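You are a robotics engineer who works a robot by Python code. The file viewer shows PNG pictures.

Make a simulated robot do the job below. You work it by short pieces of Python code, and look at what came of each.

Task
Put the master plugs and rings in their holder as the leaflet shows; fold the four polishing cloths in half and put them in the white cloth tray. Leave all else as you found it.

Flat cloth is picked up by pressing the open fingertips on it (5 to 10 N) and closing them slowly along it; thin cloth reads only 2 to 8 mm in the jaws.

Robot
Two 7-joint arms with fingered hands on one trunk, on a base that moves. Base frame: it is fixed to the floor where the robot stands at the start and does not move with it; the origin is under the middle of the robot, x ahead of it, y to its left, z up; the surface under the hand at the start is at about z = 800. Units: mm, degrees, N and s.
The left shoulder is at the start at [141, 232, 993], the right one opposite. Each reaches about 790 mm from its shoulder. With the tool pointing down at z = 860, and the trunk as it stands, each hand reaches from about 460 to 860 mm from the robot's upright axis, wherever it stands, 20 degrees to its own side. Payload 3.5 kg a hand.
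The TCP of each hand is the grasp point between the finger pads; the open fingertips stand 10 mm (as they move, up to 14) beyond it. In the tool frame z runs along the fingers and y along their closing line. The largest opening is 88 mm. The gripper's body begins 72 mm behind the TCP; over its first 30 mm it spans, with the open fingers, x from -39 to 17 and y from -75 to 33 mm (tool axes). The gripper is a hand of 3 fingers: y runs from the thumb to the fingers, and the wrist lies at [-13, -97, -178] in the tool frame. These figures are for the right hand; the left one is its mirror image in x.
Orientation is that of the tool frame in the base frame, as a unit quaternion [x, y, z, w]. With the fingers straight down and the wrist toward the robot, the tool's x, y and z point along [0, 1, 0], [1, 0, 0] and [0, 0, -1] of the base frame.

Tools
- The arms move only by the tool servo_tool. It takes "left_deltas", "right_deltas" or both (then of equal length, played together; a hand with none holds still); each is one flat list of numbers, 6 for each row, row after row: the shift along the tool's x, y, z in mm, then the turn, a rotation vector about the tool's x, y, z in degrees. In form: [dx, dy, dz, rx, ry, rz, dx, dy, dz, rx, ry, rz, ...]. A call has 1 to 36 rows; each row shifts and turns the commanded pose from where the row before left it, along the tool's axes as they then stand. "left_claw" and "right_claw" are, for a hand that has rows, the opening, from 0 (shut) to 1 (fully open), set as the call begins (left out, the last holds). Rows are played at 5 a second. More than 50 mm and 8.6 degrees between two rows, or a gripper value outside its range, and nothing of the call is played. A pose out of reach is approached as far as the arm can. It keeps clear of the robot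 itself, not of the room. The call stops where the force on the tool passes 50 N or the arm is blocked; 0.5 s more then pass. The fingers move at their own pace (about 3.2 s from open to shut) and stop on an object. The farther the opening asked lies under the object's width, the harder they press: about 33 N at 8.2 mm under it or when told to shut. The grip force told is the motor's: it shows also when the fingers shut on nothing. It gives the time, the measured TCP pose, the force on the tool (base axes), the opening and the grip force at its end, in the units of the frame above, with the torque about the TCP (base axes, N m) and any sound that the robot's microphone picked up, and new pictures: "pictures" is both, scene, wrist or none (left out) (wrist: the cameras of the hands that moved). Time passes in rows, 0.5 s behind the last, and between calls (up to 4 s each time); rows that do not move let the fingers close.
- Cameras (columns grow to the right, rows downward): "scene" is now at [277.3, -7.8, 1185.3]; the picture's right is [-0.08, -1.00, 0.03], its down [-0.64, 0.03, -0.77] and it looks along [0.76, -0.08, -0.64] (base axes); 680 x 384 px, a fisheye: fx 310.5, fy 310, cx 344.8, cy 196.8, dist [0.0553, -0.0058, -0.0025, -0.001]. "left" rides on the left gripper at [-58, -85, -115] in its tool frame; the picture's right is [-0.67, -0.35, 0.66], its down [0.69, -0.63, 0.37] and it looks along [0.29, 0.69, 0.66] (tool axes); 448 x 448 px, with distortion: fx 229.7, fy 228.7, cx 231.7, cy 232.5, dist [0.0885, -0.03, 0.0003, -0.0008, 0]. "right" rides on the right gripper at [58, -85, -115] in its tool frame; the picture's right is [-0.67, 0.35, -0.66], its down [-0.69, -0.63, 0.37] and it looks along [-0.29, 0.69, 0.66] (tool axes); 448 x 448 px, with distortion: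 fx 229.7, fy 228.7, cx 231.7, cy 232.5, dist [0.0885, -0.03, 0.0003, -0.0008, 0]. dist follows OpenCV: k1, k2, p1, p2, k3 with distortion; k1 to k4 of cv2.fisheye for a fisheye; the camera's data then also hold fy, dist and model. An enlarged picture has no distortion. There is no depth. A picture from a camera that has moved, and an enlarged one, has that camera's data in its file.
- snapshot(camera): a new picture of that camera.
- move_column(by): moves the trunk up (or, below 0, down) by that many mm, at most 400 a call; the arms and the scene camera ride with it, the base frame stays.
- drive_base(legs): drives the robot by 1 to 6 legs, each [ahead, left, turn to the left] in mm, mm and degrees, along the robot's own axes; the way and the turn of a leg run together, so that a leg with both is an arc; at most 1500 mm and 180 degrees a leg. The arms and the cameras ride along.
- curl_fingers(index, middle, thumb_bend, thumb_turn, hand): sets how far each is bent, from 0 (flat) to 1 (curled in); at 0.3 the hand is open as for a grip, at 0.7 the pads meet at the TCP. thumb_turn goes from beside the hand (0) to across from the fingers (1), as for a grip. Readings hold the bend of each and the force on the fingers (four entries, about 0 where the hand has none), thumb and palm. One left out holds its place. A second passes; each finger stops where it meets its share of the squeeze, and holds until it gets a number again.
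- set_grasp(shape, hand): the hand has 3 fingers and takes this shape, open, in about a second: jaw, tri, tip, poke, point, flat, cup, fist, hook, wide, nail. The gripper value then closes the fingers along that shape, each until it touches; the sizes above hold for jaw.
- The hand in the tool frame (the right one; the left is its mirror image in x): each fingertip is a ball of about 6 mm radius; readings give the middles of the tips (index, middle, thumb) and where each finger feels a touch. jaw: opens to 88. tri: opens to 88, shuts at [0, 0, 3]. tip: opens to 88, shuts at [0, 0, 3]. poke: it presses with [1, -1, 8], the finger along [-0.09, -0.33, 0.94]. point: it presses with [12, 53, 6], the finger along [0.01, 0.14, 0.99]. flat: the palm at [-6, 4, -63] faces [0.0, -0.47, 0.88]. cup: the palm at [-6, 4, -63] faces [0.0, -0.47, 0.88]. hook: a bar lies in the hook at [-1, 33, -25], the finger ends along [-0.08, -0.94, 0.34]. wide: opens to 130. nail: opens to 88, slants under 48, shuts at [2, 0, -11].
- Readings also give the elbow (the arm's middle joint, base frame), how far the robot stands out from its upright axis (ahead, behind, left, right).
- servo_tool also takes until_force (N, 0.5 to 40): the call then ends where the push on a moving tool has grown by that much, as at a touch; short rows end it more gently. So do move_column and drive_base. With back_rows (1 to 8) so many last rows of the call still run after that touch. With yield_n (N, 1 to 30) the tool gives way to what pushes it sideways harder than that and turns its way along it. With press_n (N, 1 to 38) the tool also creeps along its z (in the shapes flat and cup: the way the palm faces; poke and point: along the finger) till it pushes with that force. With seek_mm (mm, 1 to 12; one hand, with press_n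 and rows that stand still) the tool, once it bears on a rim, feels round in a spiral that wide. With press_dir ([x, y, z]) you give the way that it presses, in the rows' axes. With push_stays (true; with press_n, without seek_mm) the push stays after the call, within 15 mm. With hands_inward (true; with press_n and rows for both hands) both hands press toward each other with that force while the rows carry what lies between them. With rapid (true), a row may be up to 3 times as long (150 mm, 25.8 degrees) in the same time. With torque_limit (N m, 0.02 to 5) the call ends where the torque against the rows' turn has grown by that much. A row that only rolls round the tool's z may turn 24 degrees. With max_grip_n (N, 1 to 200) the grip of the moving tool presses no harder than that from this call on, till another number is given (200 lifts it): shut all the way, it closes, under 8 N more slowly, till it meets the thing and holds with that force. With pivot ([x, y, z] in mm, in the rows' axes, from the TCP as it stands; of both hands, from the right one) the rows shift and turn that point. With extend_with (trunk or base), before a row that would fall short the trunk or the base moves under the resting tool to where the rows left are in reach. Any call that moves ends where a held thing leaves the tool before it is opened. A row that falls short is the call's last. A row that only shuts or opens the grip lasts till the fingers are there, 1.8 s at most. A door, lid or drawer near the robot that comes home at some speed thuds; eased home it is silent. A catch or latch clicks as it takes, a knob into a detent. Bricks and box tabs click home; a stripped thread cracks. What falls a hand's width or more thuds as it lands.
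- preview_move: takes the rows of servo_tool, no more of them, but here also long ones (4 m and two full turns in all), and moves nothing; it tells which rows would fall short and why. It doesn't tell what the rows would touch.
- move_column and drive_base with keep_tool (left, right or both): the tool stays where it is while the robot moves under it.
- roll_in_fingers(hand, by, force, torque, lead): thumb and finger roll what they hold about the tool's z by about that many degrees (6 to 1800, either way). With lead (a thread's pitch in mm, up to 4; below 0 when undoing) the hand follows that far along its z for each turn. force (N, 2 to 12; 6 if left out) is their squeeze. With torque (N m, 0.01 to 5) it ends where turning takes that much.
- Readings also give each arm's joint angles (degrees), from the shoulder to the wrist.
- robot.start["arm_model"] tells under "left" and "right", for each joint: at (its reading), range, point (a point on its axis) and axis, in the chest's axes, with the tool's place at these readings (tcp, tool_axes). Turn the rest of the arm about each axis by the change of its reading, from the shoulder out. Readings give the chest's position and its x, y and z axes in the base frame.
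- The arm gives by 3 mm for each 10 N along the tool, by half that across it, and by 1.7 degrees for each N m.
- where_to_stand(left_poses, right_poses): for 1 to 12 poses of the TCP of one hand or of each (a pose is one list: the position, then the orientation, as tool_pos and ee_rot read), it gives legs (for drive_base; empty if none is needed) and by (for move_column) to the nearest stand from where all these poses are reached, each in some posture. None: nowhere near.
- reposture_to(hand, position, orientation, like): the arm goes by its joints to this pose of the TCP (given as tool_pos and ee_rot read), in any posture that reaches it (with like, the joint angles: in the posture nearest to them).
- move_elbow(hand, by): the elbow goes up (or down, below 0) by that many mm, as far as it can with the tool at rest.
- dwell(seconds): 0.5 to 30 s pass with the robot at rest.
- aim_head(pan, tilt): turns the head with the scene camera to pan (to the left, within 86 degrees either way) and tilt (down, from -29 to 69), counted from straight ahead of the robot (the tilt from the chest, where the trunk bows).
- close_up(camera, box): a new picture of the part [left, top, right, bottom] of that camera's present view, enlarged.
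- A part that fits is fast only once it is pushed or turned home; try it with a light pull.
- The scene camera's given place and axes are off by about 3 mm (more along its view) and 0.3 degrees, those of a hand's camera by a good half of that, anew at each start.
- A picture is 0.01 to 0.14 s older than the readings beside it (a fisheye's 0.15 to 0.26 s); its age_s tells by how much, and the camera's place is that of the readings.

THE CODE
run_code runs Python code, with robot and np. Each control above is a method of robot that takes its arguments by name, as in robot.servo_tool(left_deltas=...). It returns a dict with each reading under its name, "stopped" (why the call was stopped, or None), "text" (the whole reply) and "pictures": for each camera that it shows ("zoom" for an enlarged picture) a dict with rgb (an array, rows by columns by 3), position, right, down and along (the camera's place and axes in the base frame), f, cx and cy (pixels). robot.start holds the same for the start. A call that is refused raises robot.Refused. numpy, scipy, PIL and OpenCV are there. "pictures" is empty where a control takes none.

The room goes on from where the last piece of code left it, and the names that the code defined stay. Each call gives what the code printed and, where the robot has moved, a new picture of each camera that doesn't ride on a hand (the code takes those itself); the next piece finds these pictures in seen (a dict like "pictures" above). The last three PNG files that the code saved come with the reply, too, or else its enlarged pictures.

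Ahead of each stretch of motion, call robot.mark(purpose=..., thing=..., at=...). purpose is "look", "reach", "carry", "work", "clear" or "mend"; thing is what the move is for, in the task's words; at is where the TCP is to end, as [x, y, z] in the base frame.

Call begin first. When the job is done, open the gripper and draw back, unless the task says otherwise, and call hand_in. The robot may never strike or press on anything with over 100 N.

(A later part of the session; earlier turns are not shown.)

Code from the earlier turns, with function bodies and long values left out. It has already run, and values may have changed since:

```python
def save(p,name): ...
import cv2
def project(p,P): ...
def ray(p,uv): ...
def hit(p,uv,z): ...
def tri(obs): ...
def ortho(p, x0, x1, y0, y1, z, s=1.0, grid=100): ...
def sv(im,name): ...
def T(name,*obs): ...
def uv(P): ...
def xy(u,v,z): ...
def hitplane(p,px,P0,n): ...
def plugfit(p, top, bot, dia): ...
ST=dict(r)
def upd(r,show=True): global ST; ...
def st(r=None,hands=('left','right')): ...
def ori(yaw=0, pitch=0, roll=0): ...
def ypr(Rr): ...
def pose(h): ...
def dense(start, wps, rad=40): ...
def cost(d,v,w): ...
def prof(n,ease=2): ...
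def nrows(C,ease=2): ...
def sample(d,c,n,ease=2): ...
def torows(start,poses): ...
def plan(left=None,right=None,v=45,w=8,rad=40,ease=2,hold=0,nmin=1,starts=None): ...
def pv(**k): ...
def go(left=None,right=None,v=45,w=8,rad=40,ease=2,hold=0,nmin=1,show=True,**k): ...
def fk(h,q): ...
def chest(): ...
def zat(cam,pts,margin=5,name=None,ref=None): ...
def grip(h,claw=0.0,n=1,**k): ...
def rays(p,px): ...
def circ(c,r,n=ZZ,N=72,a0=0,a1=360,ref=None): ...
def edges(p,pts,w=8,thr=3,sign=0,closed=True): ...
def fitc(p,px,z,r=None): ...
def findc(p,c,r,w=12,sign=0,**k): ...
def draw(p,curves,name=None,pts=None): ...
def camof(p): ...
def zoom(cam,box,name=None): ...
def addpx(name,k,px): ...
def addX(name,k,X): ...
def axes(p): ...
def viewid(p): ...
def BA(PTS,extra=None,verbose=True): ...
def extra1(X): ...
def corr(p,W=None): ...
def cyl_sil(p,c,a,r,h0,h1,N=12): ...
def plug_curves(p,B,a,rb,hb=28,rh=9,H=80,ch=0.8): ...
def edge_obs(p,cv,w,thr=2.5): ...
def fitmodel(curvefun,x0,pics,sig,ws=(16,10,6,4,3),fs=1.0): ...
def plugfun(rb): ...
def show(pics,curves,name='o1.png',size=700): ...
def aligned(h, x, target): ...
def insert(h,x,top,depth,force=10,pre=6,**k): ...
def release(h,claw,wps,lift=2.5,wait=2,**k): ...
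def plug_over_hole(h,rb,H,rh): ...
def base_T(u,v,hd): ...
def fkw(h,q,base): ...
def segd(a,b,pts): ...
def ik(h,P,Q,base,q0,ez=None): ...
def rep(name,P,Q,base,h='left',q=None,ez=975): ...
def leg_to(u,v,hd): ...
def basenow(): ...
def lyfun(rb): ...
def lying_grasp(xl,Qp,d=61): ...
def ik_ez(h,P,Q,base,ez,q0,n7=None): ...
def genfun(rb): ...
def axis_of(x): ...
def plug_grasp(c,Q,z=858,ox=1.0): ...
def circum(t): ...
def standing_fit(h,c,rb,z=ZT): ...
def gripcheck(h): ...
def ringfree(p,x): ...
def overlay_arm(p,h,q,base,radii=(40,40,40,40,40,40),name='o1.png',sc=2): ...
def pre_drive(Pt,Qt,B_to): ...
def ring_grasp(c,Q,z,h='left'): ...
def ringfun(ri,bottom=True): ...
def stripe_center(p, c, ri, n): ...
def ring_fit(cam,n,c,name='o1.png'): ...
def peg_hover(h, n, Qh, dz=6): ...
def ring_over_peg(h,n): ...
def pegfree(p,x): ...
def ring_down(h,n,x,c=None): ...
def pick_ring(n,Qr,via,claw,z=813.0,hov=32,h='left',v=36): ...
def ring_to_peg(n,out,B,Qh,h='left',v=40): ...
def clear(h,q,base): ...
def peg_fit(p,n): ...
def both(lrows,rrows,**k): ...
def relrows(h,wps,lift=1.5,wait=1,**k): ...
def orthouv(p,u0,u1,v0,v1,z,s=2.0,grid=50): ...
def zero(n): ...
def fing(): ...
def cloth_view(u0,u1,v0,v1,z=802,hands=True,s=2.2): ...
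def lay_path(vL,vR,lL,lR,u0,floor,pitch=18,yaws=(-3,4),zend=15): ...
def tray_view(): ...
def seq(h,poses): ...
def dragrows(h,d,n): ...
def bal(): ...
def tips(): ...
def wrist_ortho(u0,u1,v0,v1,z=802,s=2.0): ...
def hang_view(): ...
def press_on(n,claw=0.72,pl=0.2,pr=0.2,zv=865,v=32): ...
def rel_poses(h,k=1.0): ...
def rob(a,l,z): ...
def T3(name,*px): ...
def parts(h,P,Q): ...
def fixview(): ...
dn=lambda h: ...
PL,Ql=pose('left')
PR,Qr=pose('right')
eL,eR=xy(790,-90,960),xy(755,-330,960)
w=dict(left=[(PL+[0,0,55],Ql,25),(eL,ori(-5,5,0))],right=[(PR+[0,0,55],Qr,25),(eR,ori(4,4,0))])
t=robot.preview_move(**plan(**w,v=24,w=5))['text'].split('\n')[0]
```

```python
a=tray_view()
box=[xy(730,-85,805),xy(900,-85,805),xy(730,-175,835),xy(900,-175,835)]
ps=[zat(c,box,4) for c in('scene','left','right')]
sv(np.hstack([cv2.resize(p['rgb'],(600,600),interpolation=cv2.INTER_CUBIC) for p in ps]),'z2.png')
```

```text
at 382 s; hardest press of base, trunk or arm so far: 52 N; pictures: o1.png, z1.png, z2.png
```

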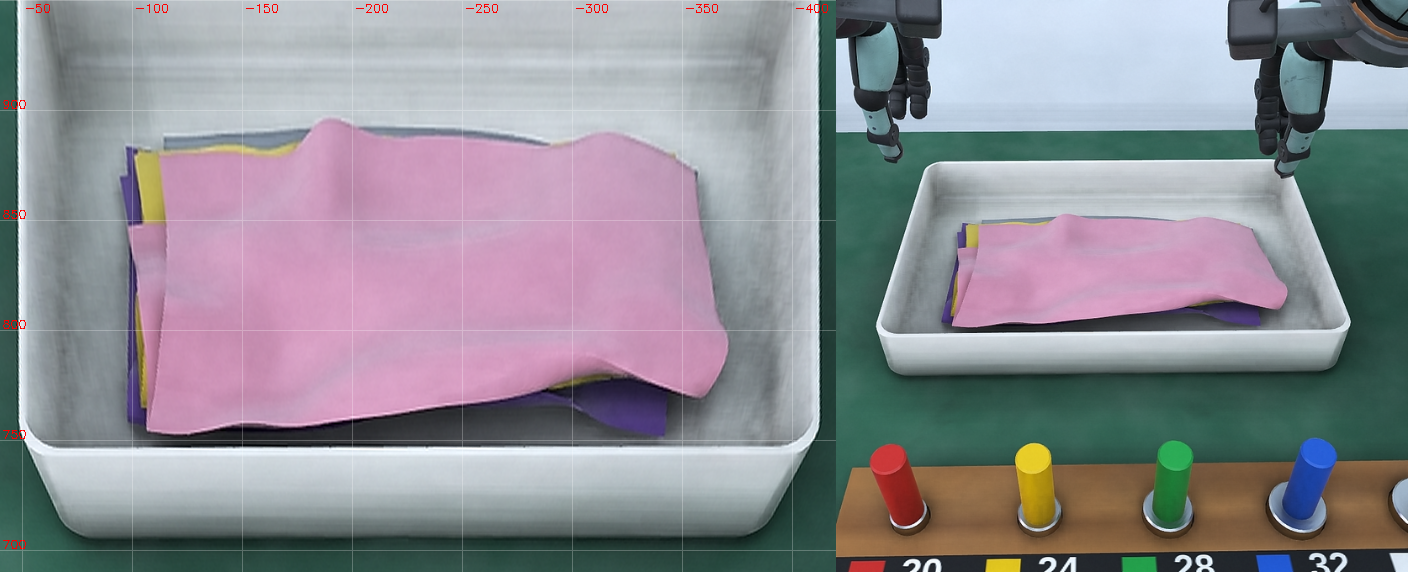

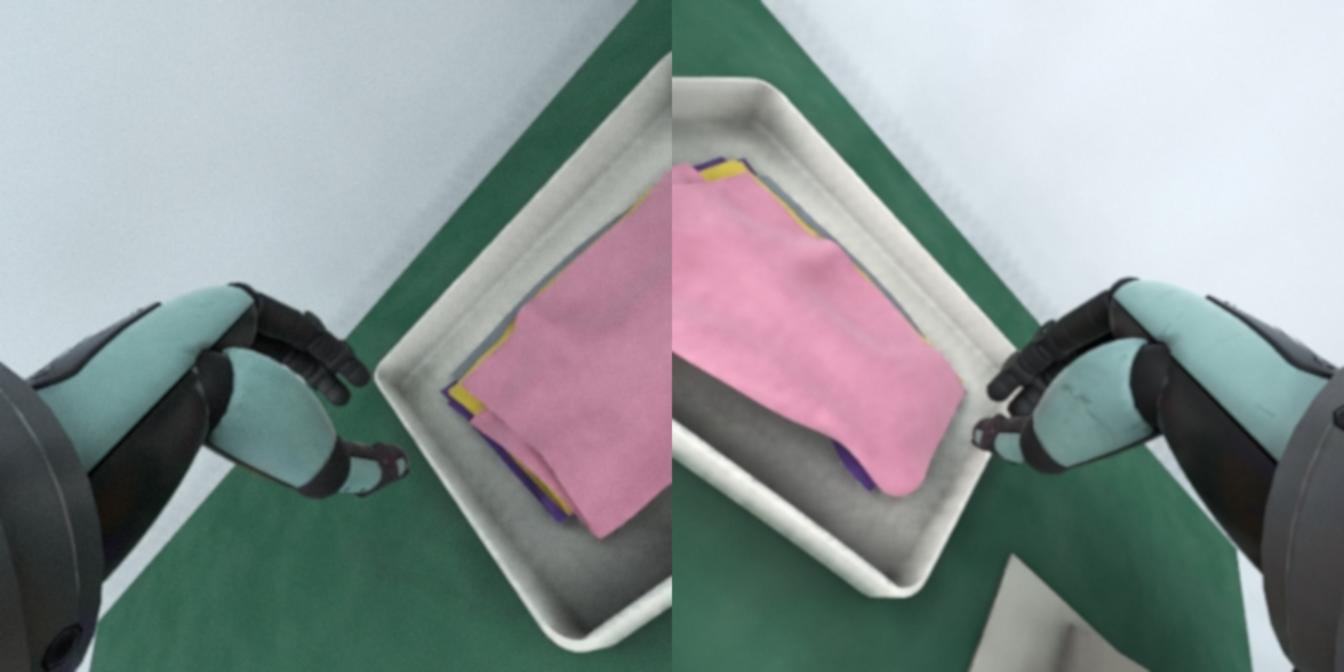

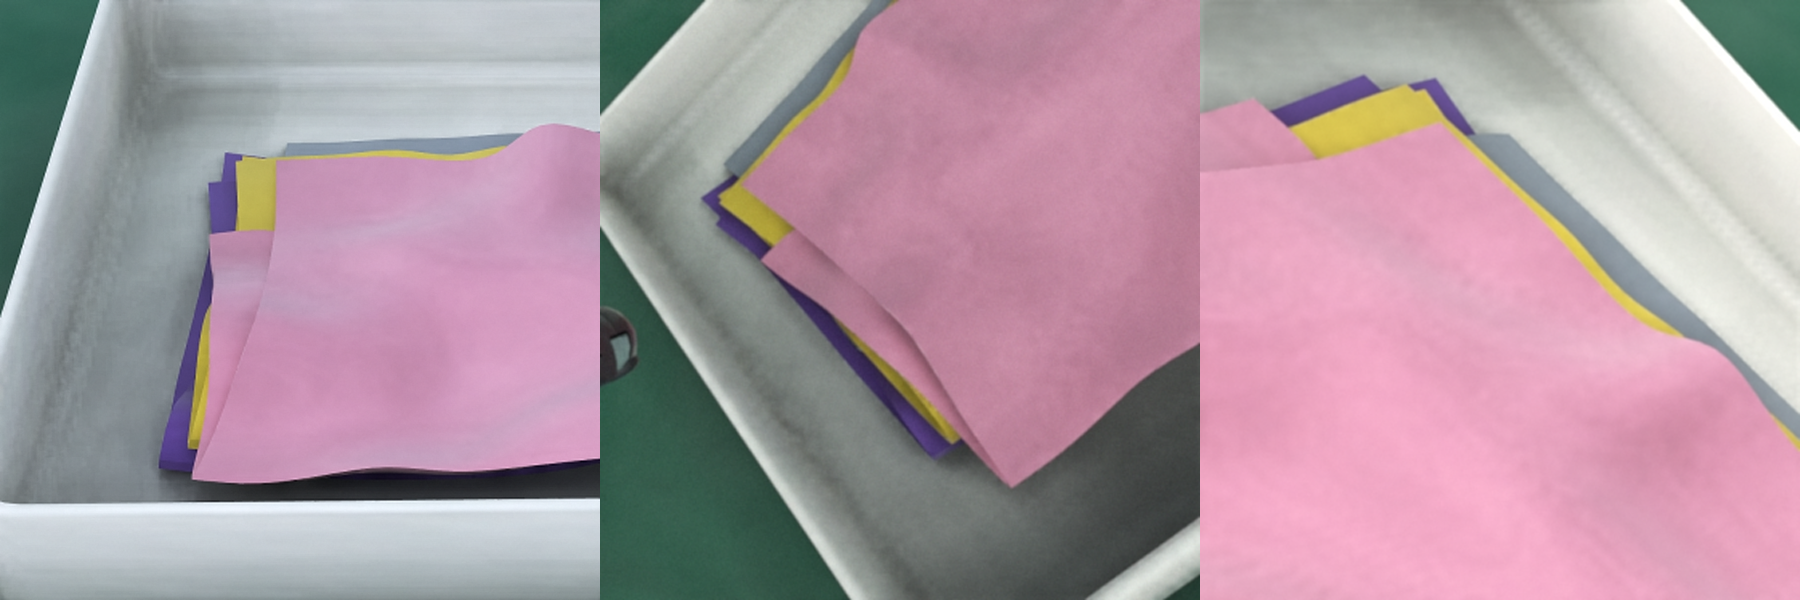

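```python
pc=[corr(p) for p in ps]
TL=T3('top corner',(276,158),(742,185),(1440,123))
BL=T3('bottom corner',(209,234),(761,261),(1254,98))
FD=T3('fold',(193,479),(1011,487),None)
YL=T3('yellow corner',(236,161),(720,199),(1408,85))
print(np.round(uv(TL)-uv(BL),1),np.linalg.norm(TL-BL))
```

```text
top corner [ 865.7 -114.9  818.9] [0.5 0.6 0.1]
bottom corner [838.2 -99.7 815.2] [0.5 0.4 0.2]
fold [ 738.4 -111.3  824.1] [0.6 0.6]
yellow corner [ 869.4 -103.4  816.1] [0.4 0.7 0.4]
[ 27.5 -15.2   3.7] 31.654569373679013
at 382 s; hardest press of base, trunk or arm so far: 52 N; pictures: none, as the robot has not moved
```

```python
eL,eR=xy(680,-70,1030),xy(680,-320,1030)
Bt=base_T(*basenow()); rep('end',eR,ori(4,3),Bt,'right',np.array(ST['right_joint angles']),ez=None)
robot.mark(purpose='clear',thing='white cloth tray',at=list(eL))
w=dict(left=[(eL,ori(-4,3))],right=[(eR,ori(4,3))])
t=robot.preview_move(**plan(**w,v=20,nmin=12))['text'].split('\n')[0]; print(t); assert t.startswith('every')
r=go(**w,v=20,nmin=12,left_claw=1.0,right_claw=1.0)
```

```text
end        err   0.0 q [ 141.   68.  -86.  108. -120.   94. -140.] elb [ 451. -599. 1166.] clr [268. 219. 138. 259. 141.]
every row is in reach
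t 385.0 stopped: None base [166.7, -172.0, 14.4] chest [247.5, -150.3, 985.2]
  left [ 674.4  111.  1030.2] uv [ 679.9  -69.7 1030.2] ypr [-3.9  3.   0.2] F [0.2, 0.5, 0.5] w 82.2 g 0.0 elb [ 456.  203. 1135.] q [133.0, 74.0, -74.5, 111.1, 117.6, -102.4, 97.0]
  right [ 739.4 -130.3 1030. ] uv [ 679.4 -319.6 1030. ] ypr [ 4.   3.2 -0.3] F [-0.1, 0.8, -1.4] w 81.2 g 0.1 elb [ 451. -598. 1165.] q [142.3, 68.0, -85.7, 108.6, -120.5, 94.6, -139.9]
  TEXT: ["left joints allow a turn about the tool's z of: [100.0, -80.0]", "right joints allow a turn about the tool's z of: [130.0, -30.0]", 'hardest press of base, trunk or arm so far: 52 N', 'stops so far: 1']
at 385 s; hardest press of base, trunk or arm so far: 52 N; pictures: scene
```

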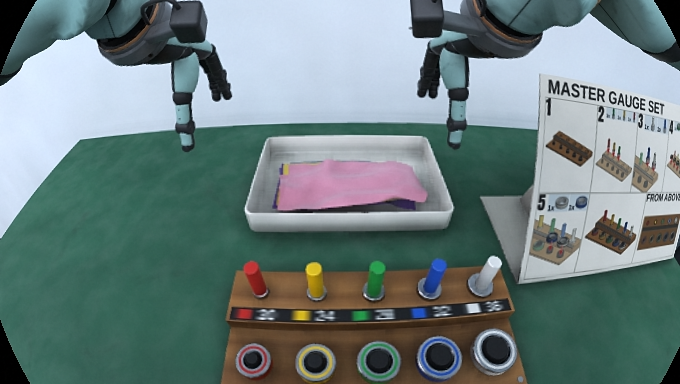

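```python
p1=zat('scene',[xy(440,-60,800),xy(440,-450,800),xy(620,-60,900),xy(620,-450,900)],4)
p2=zoom('scene',[530,60,680,290])
p3=zat('scene',[xy(700,-55,800),xy(700,-400,800),xy(935,-55,850),xy(935,-400,850)],3)
sv(np.hstack([cv2.resize(p['rgb'],(680,680),interpolation=cv2.INTER_CUBIC) for p in(p1,p2)]),'z1.png'); sv(p3['rgb'],'z2.png')
```

```text
at 386 s; hardest press of base, trunk or arm so far: 52 N; pictures: z1.png, z2.png
```

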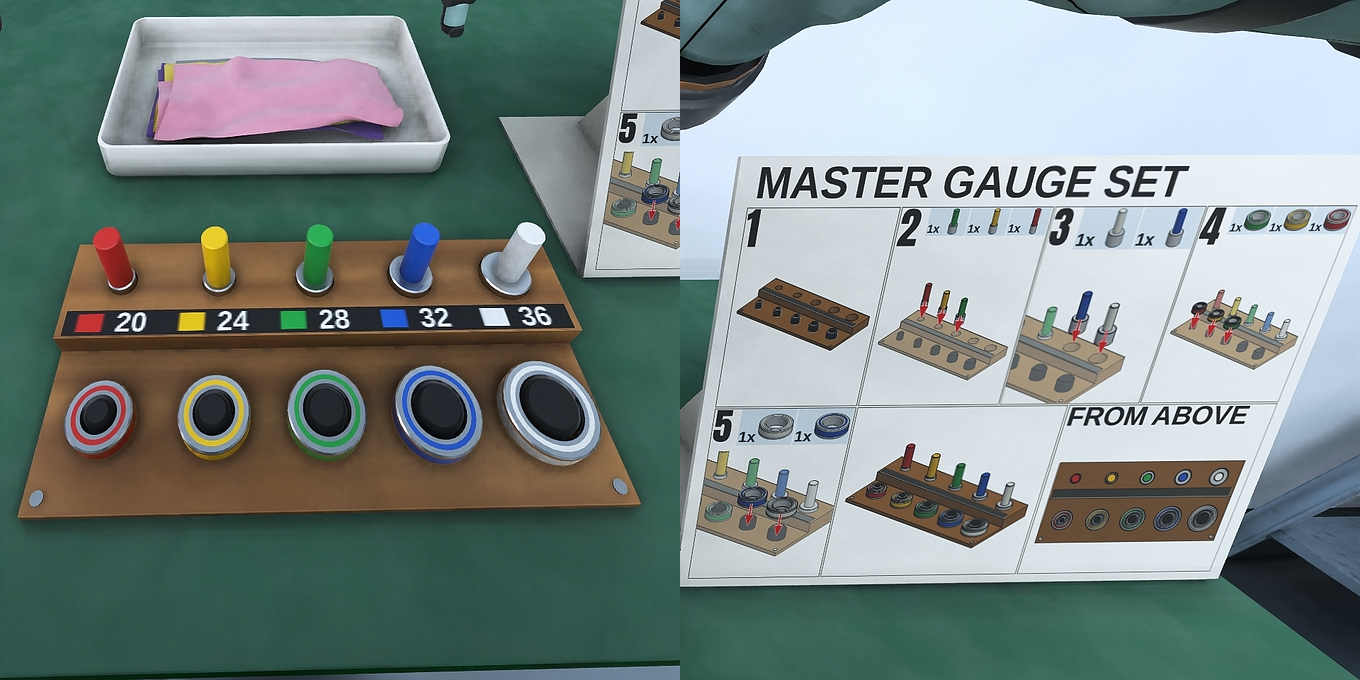

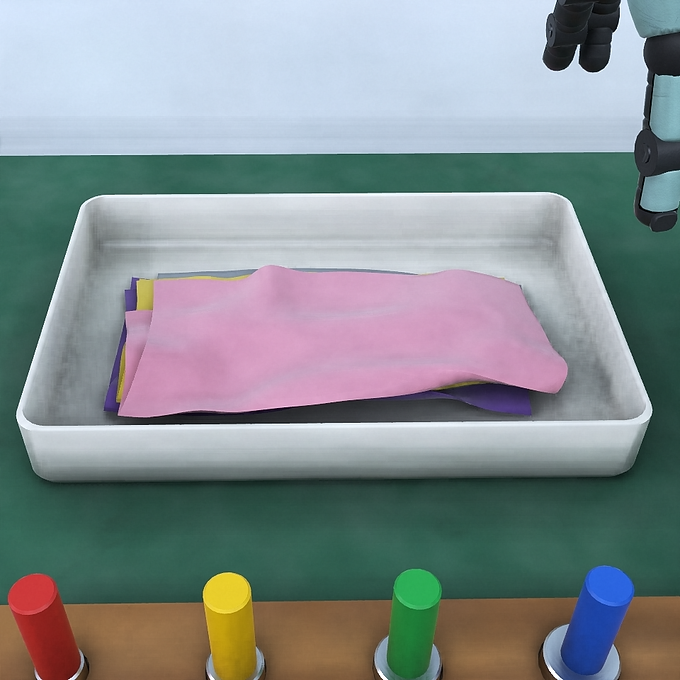

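Request:
hand_in()

```text
Handed in.
```

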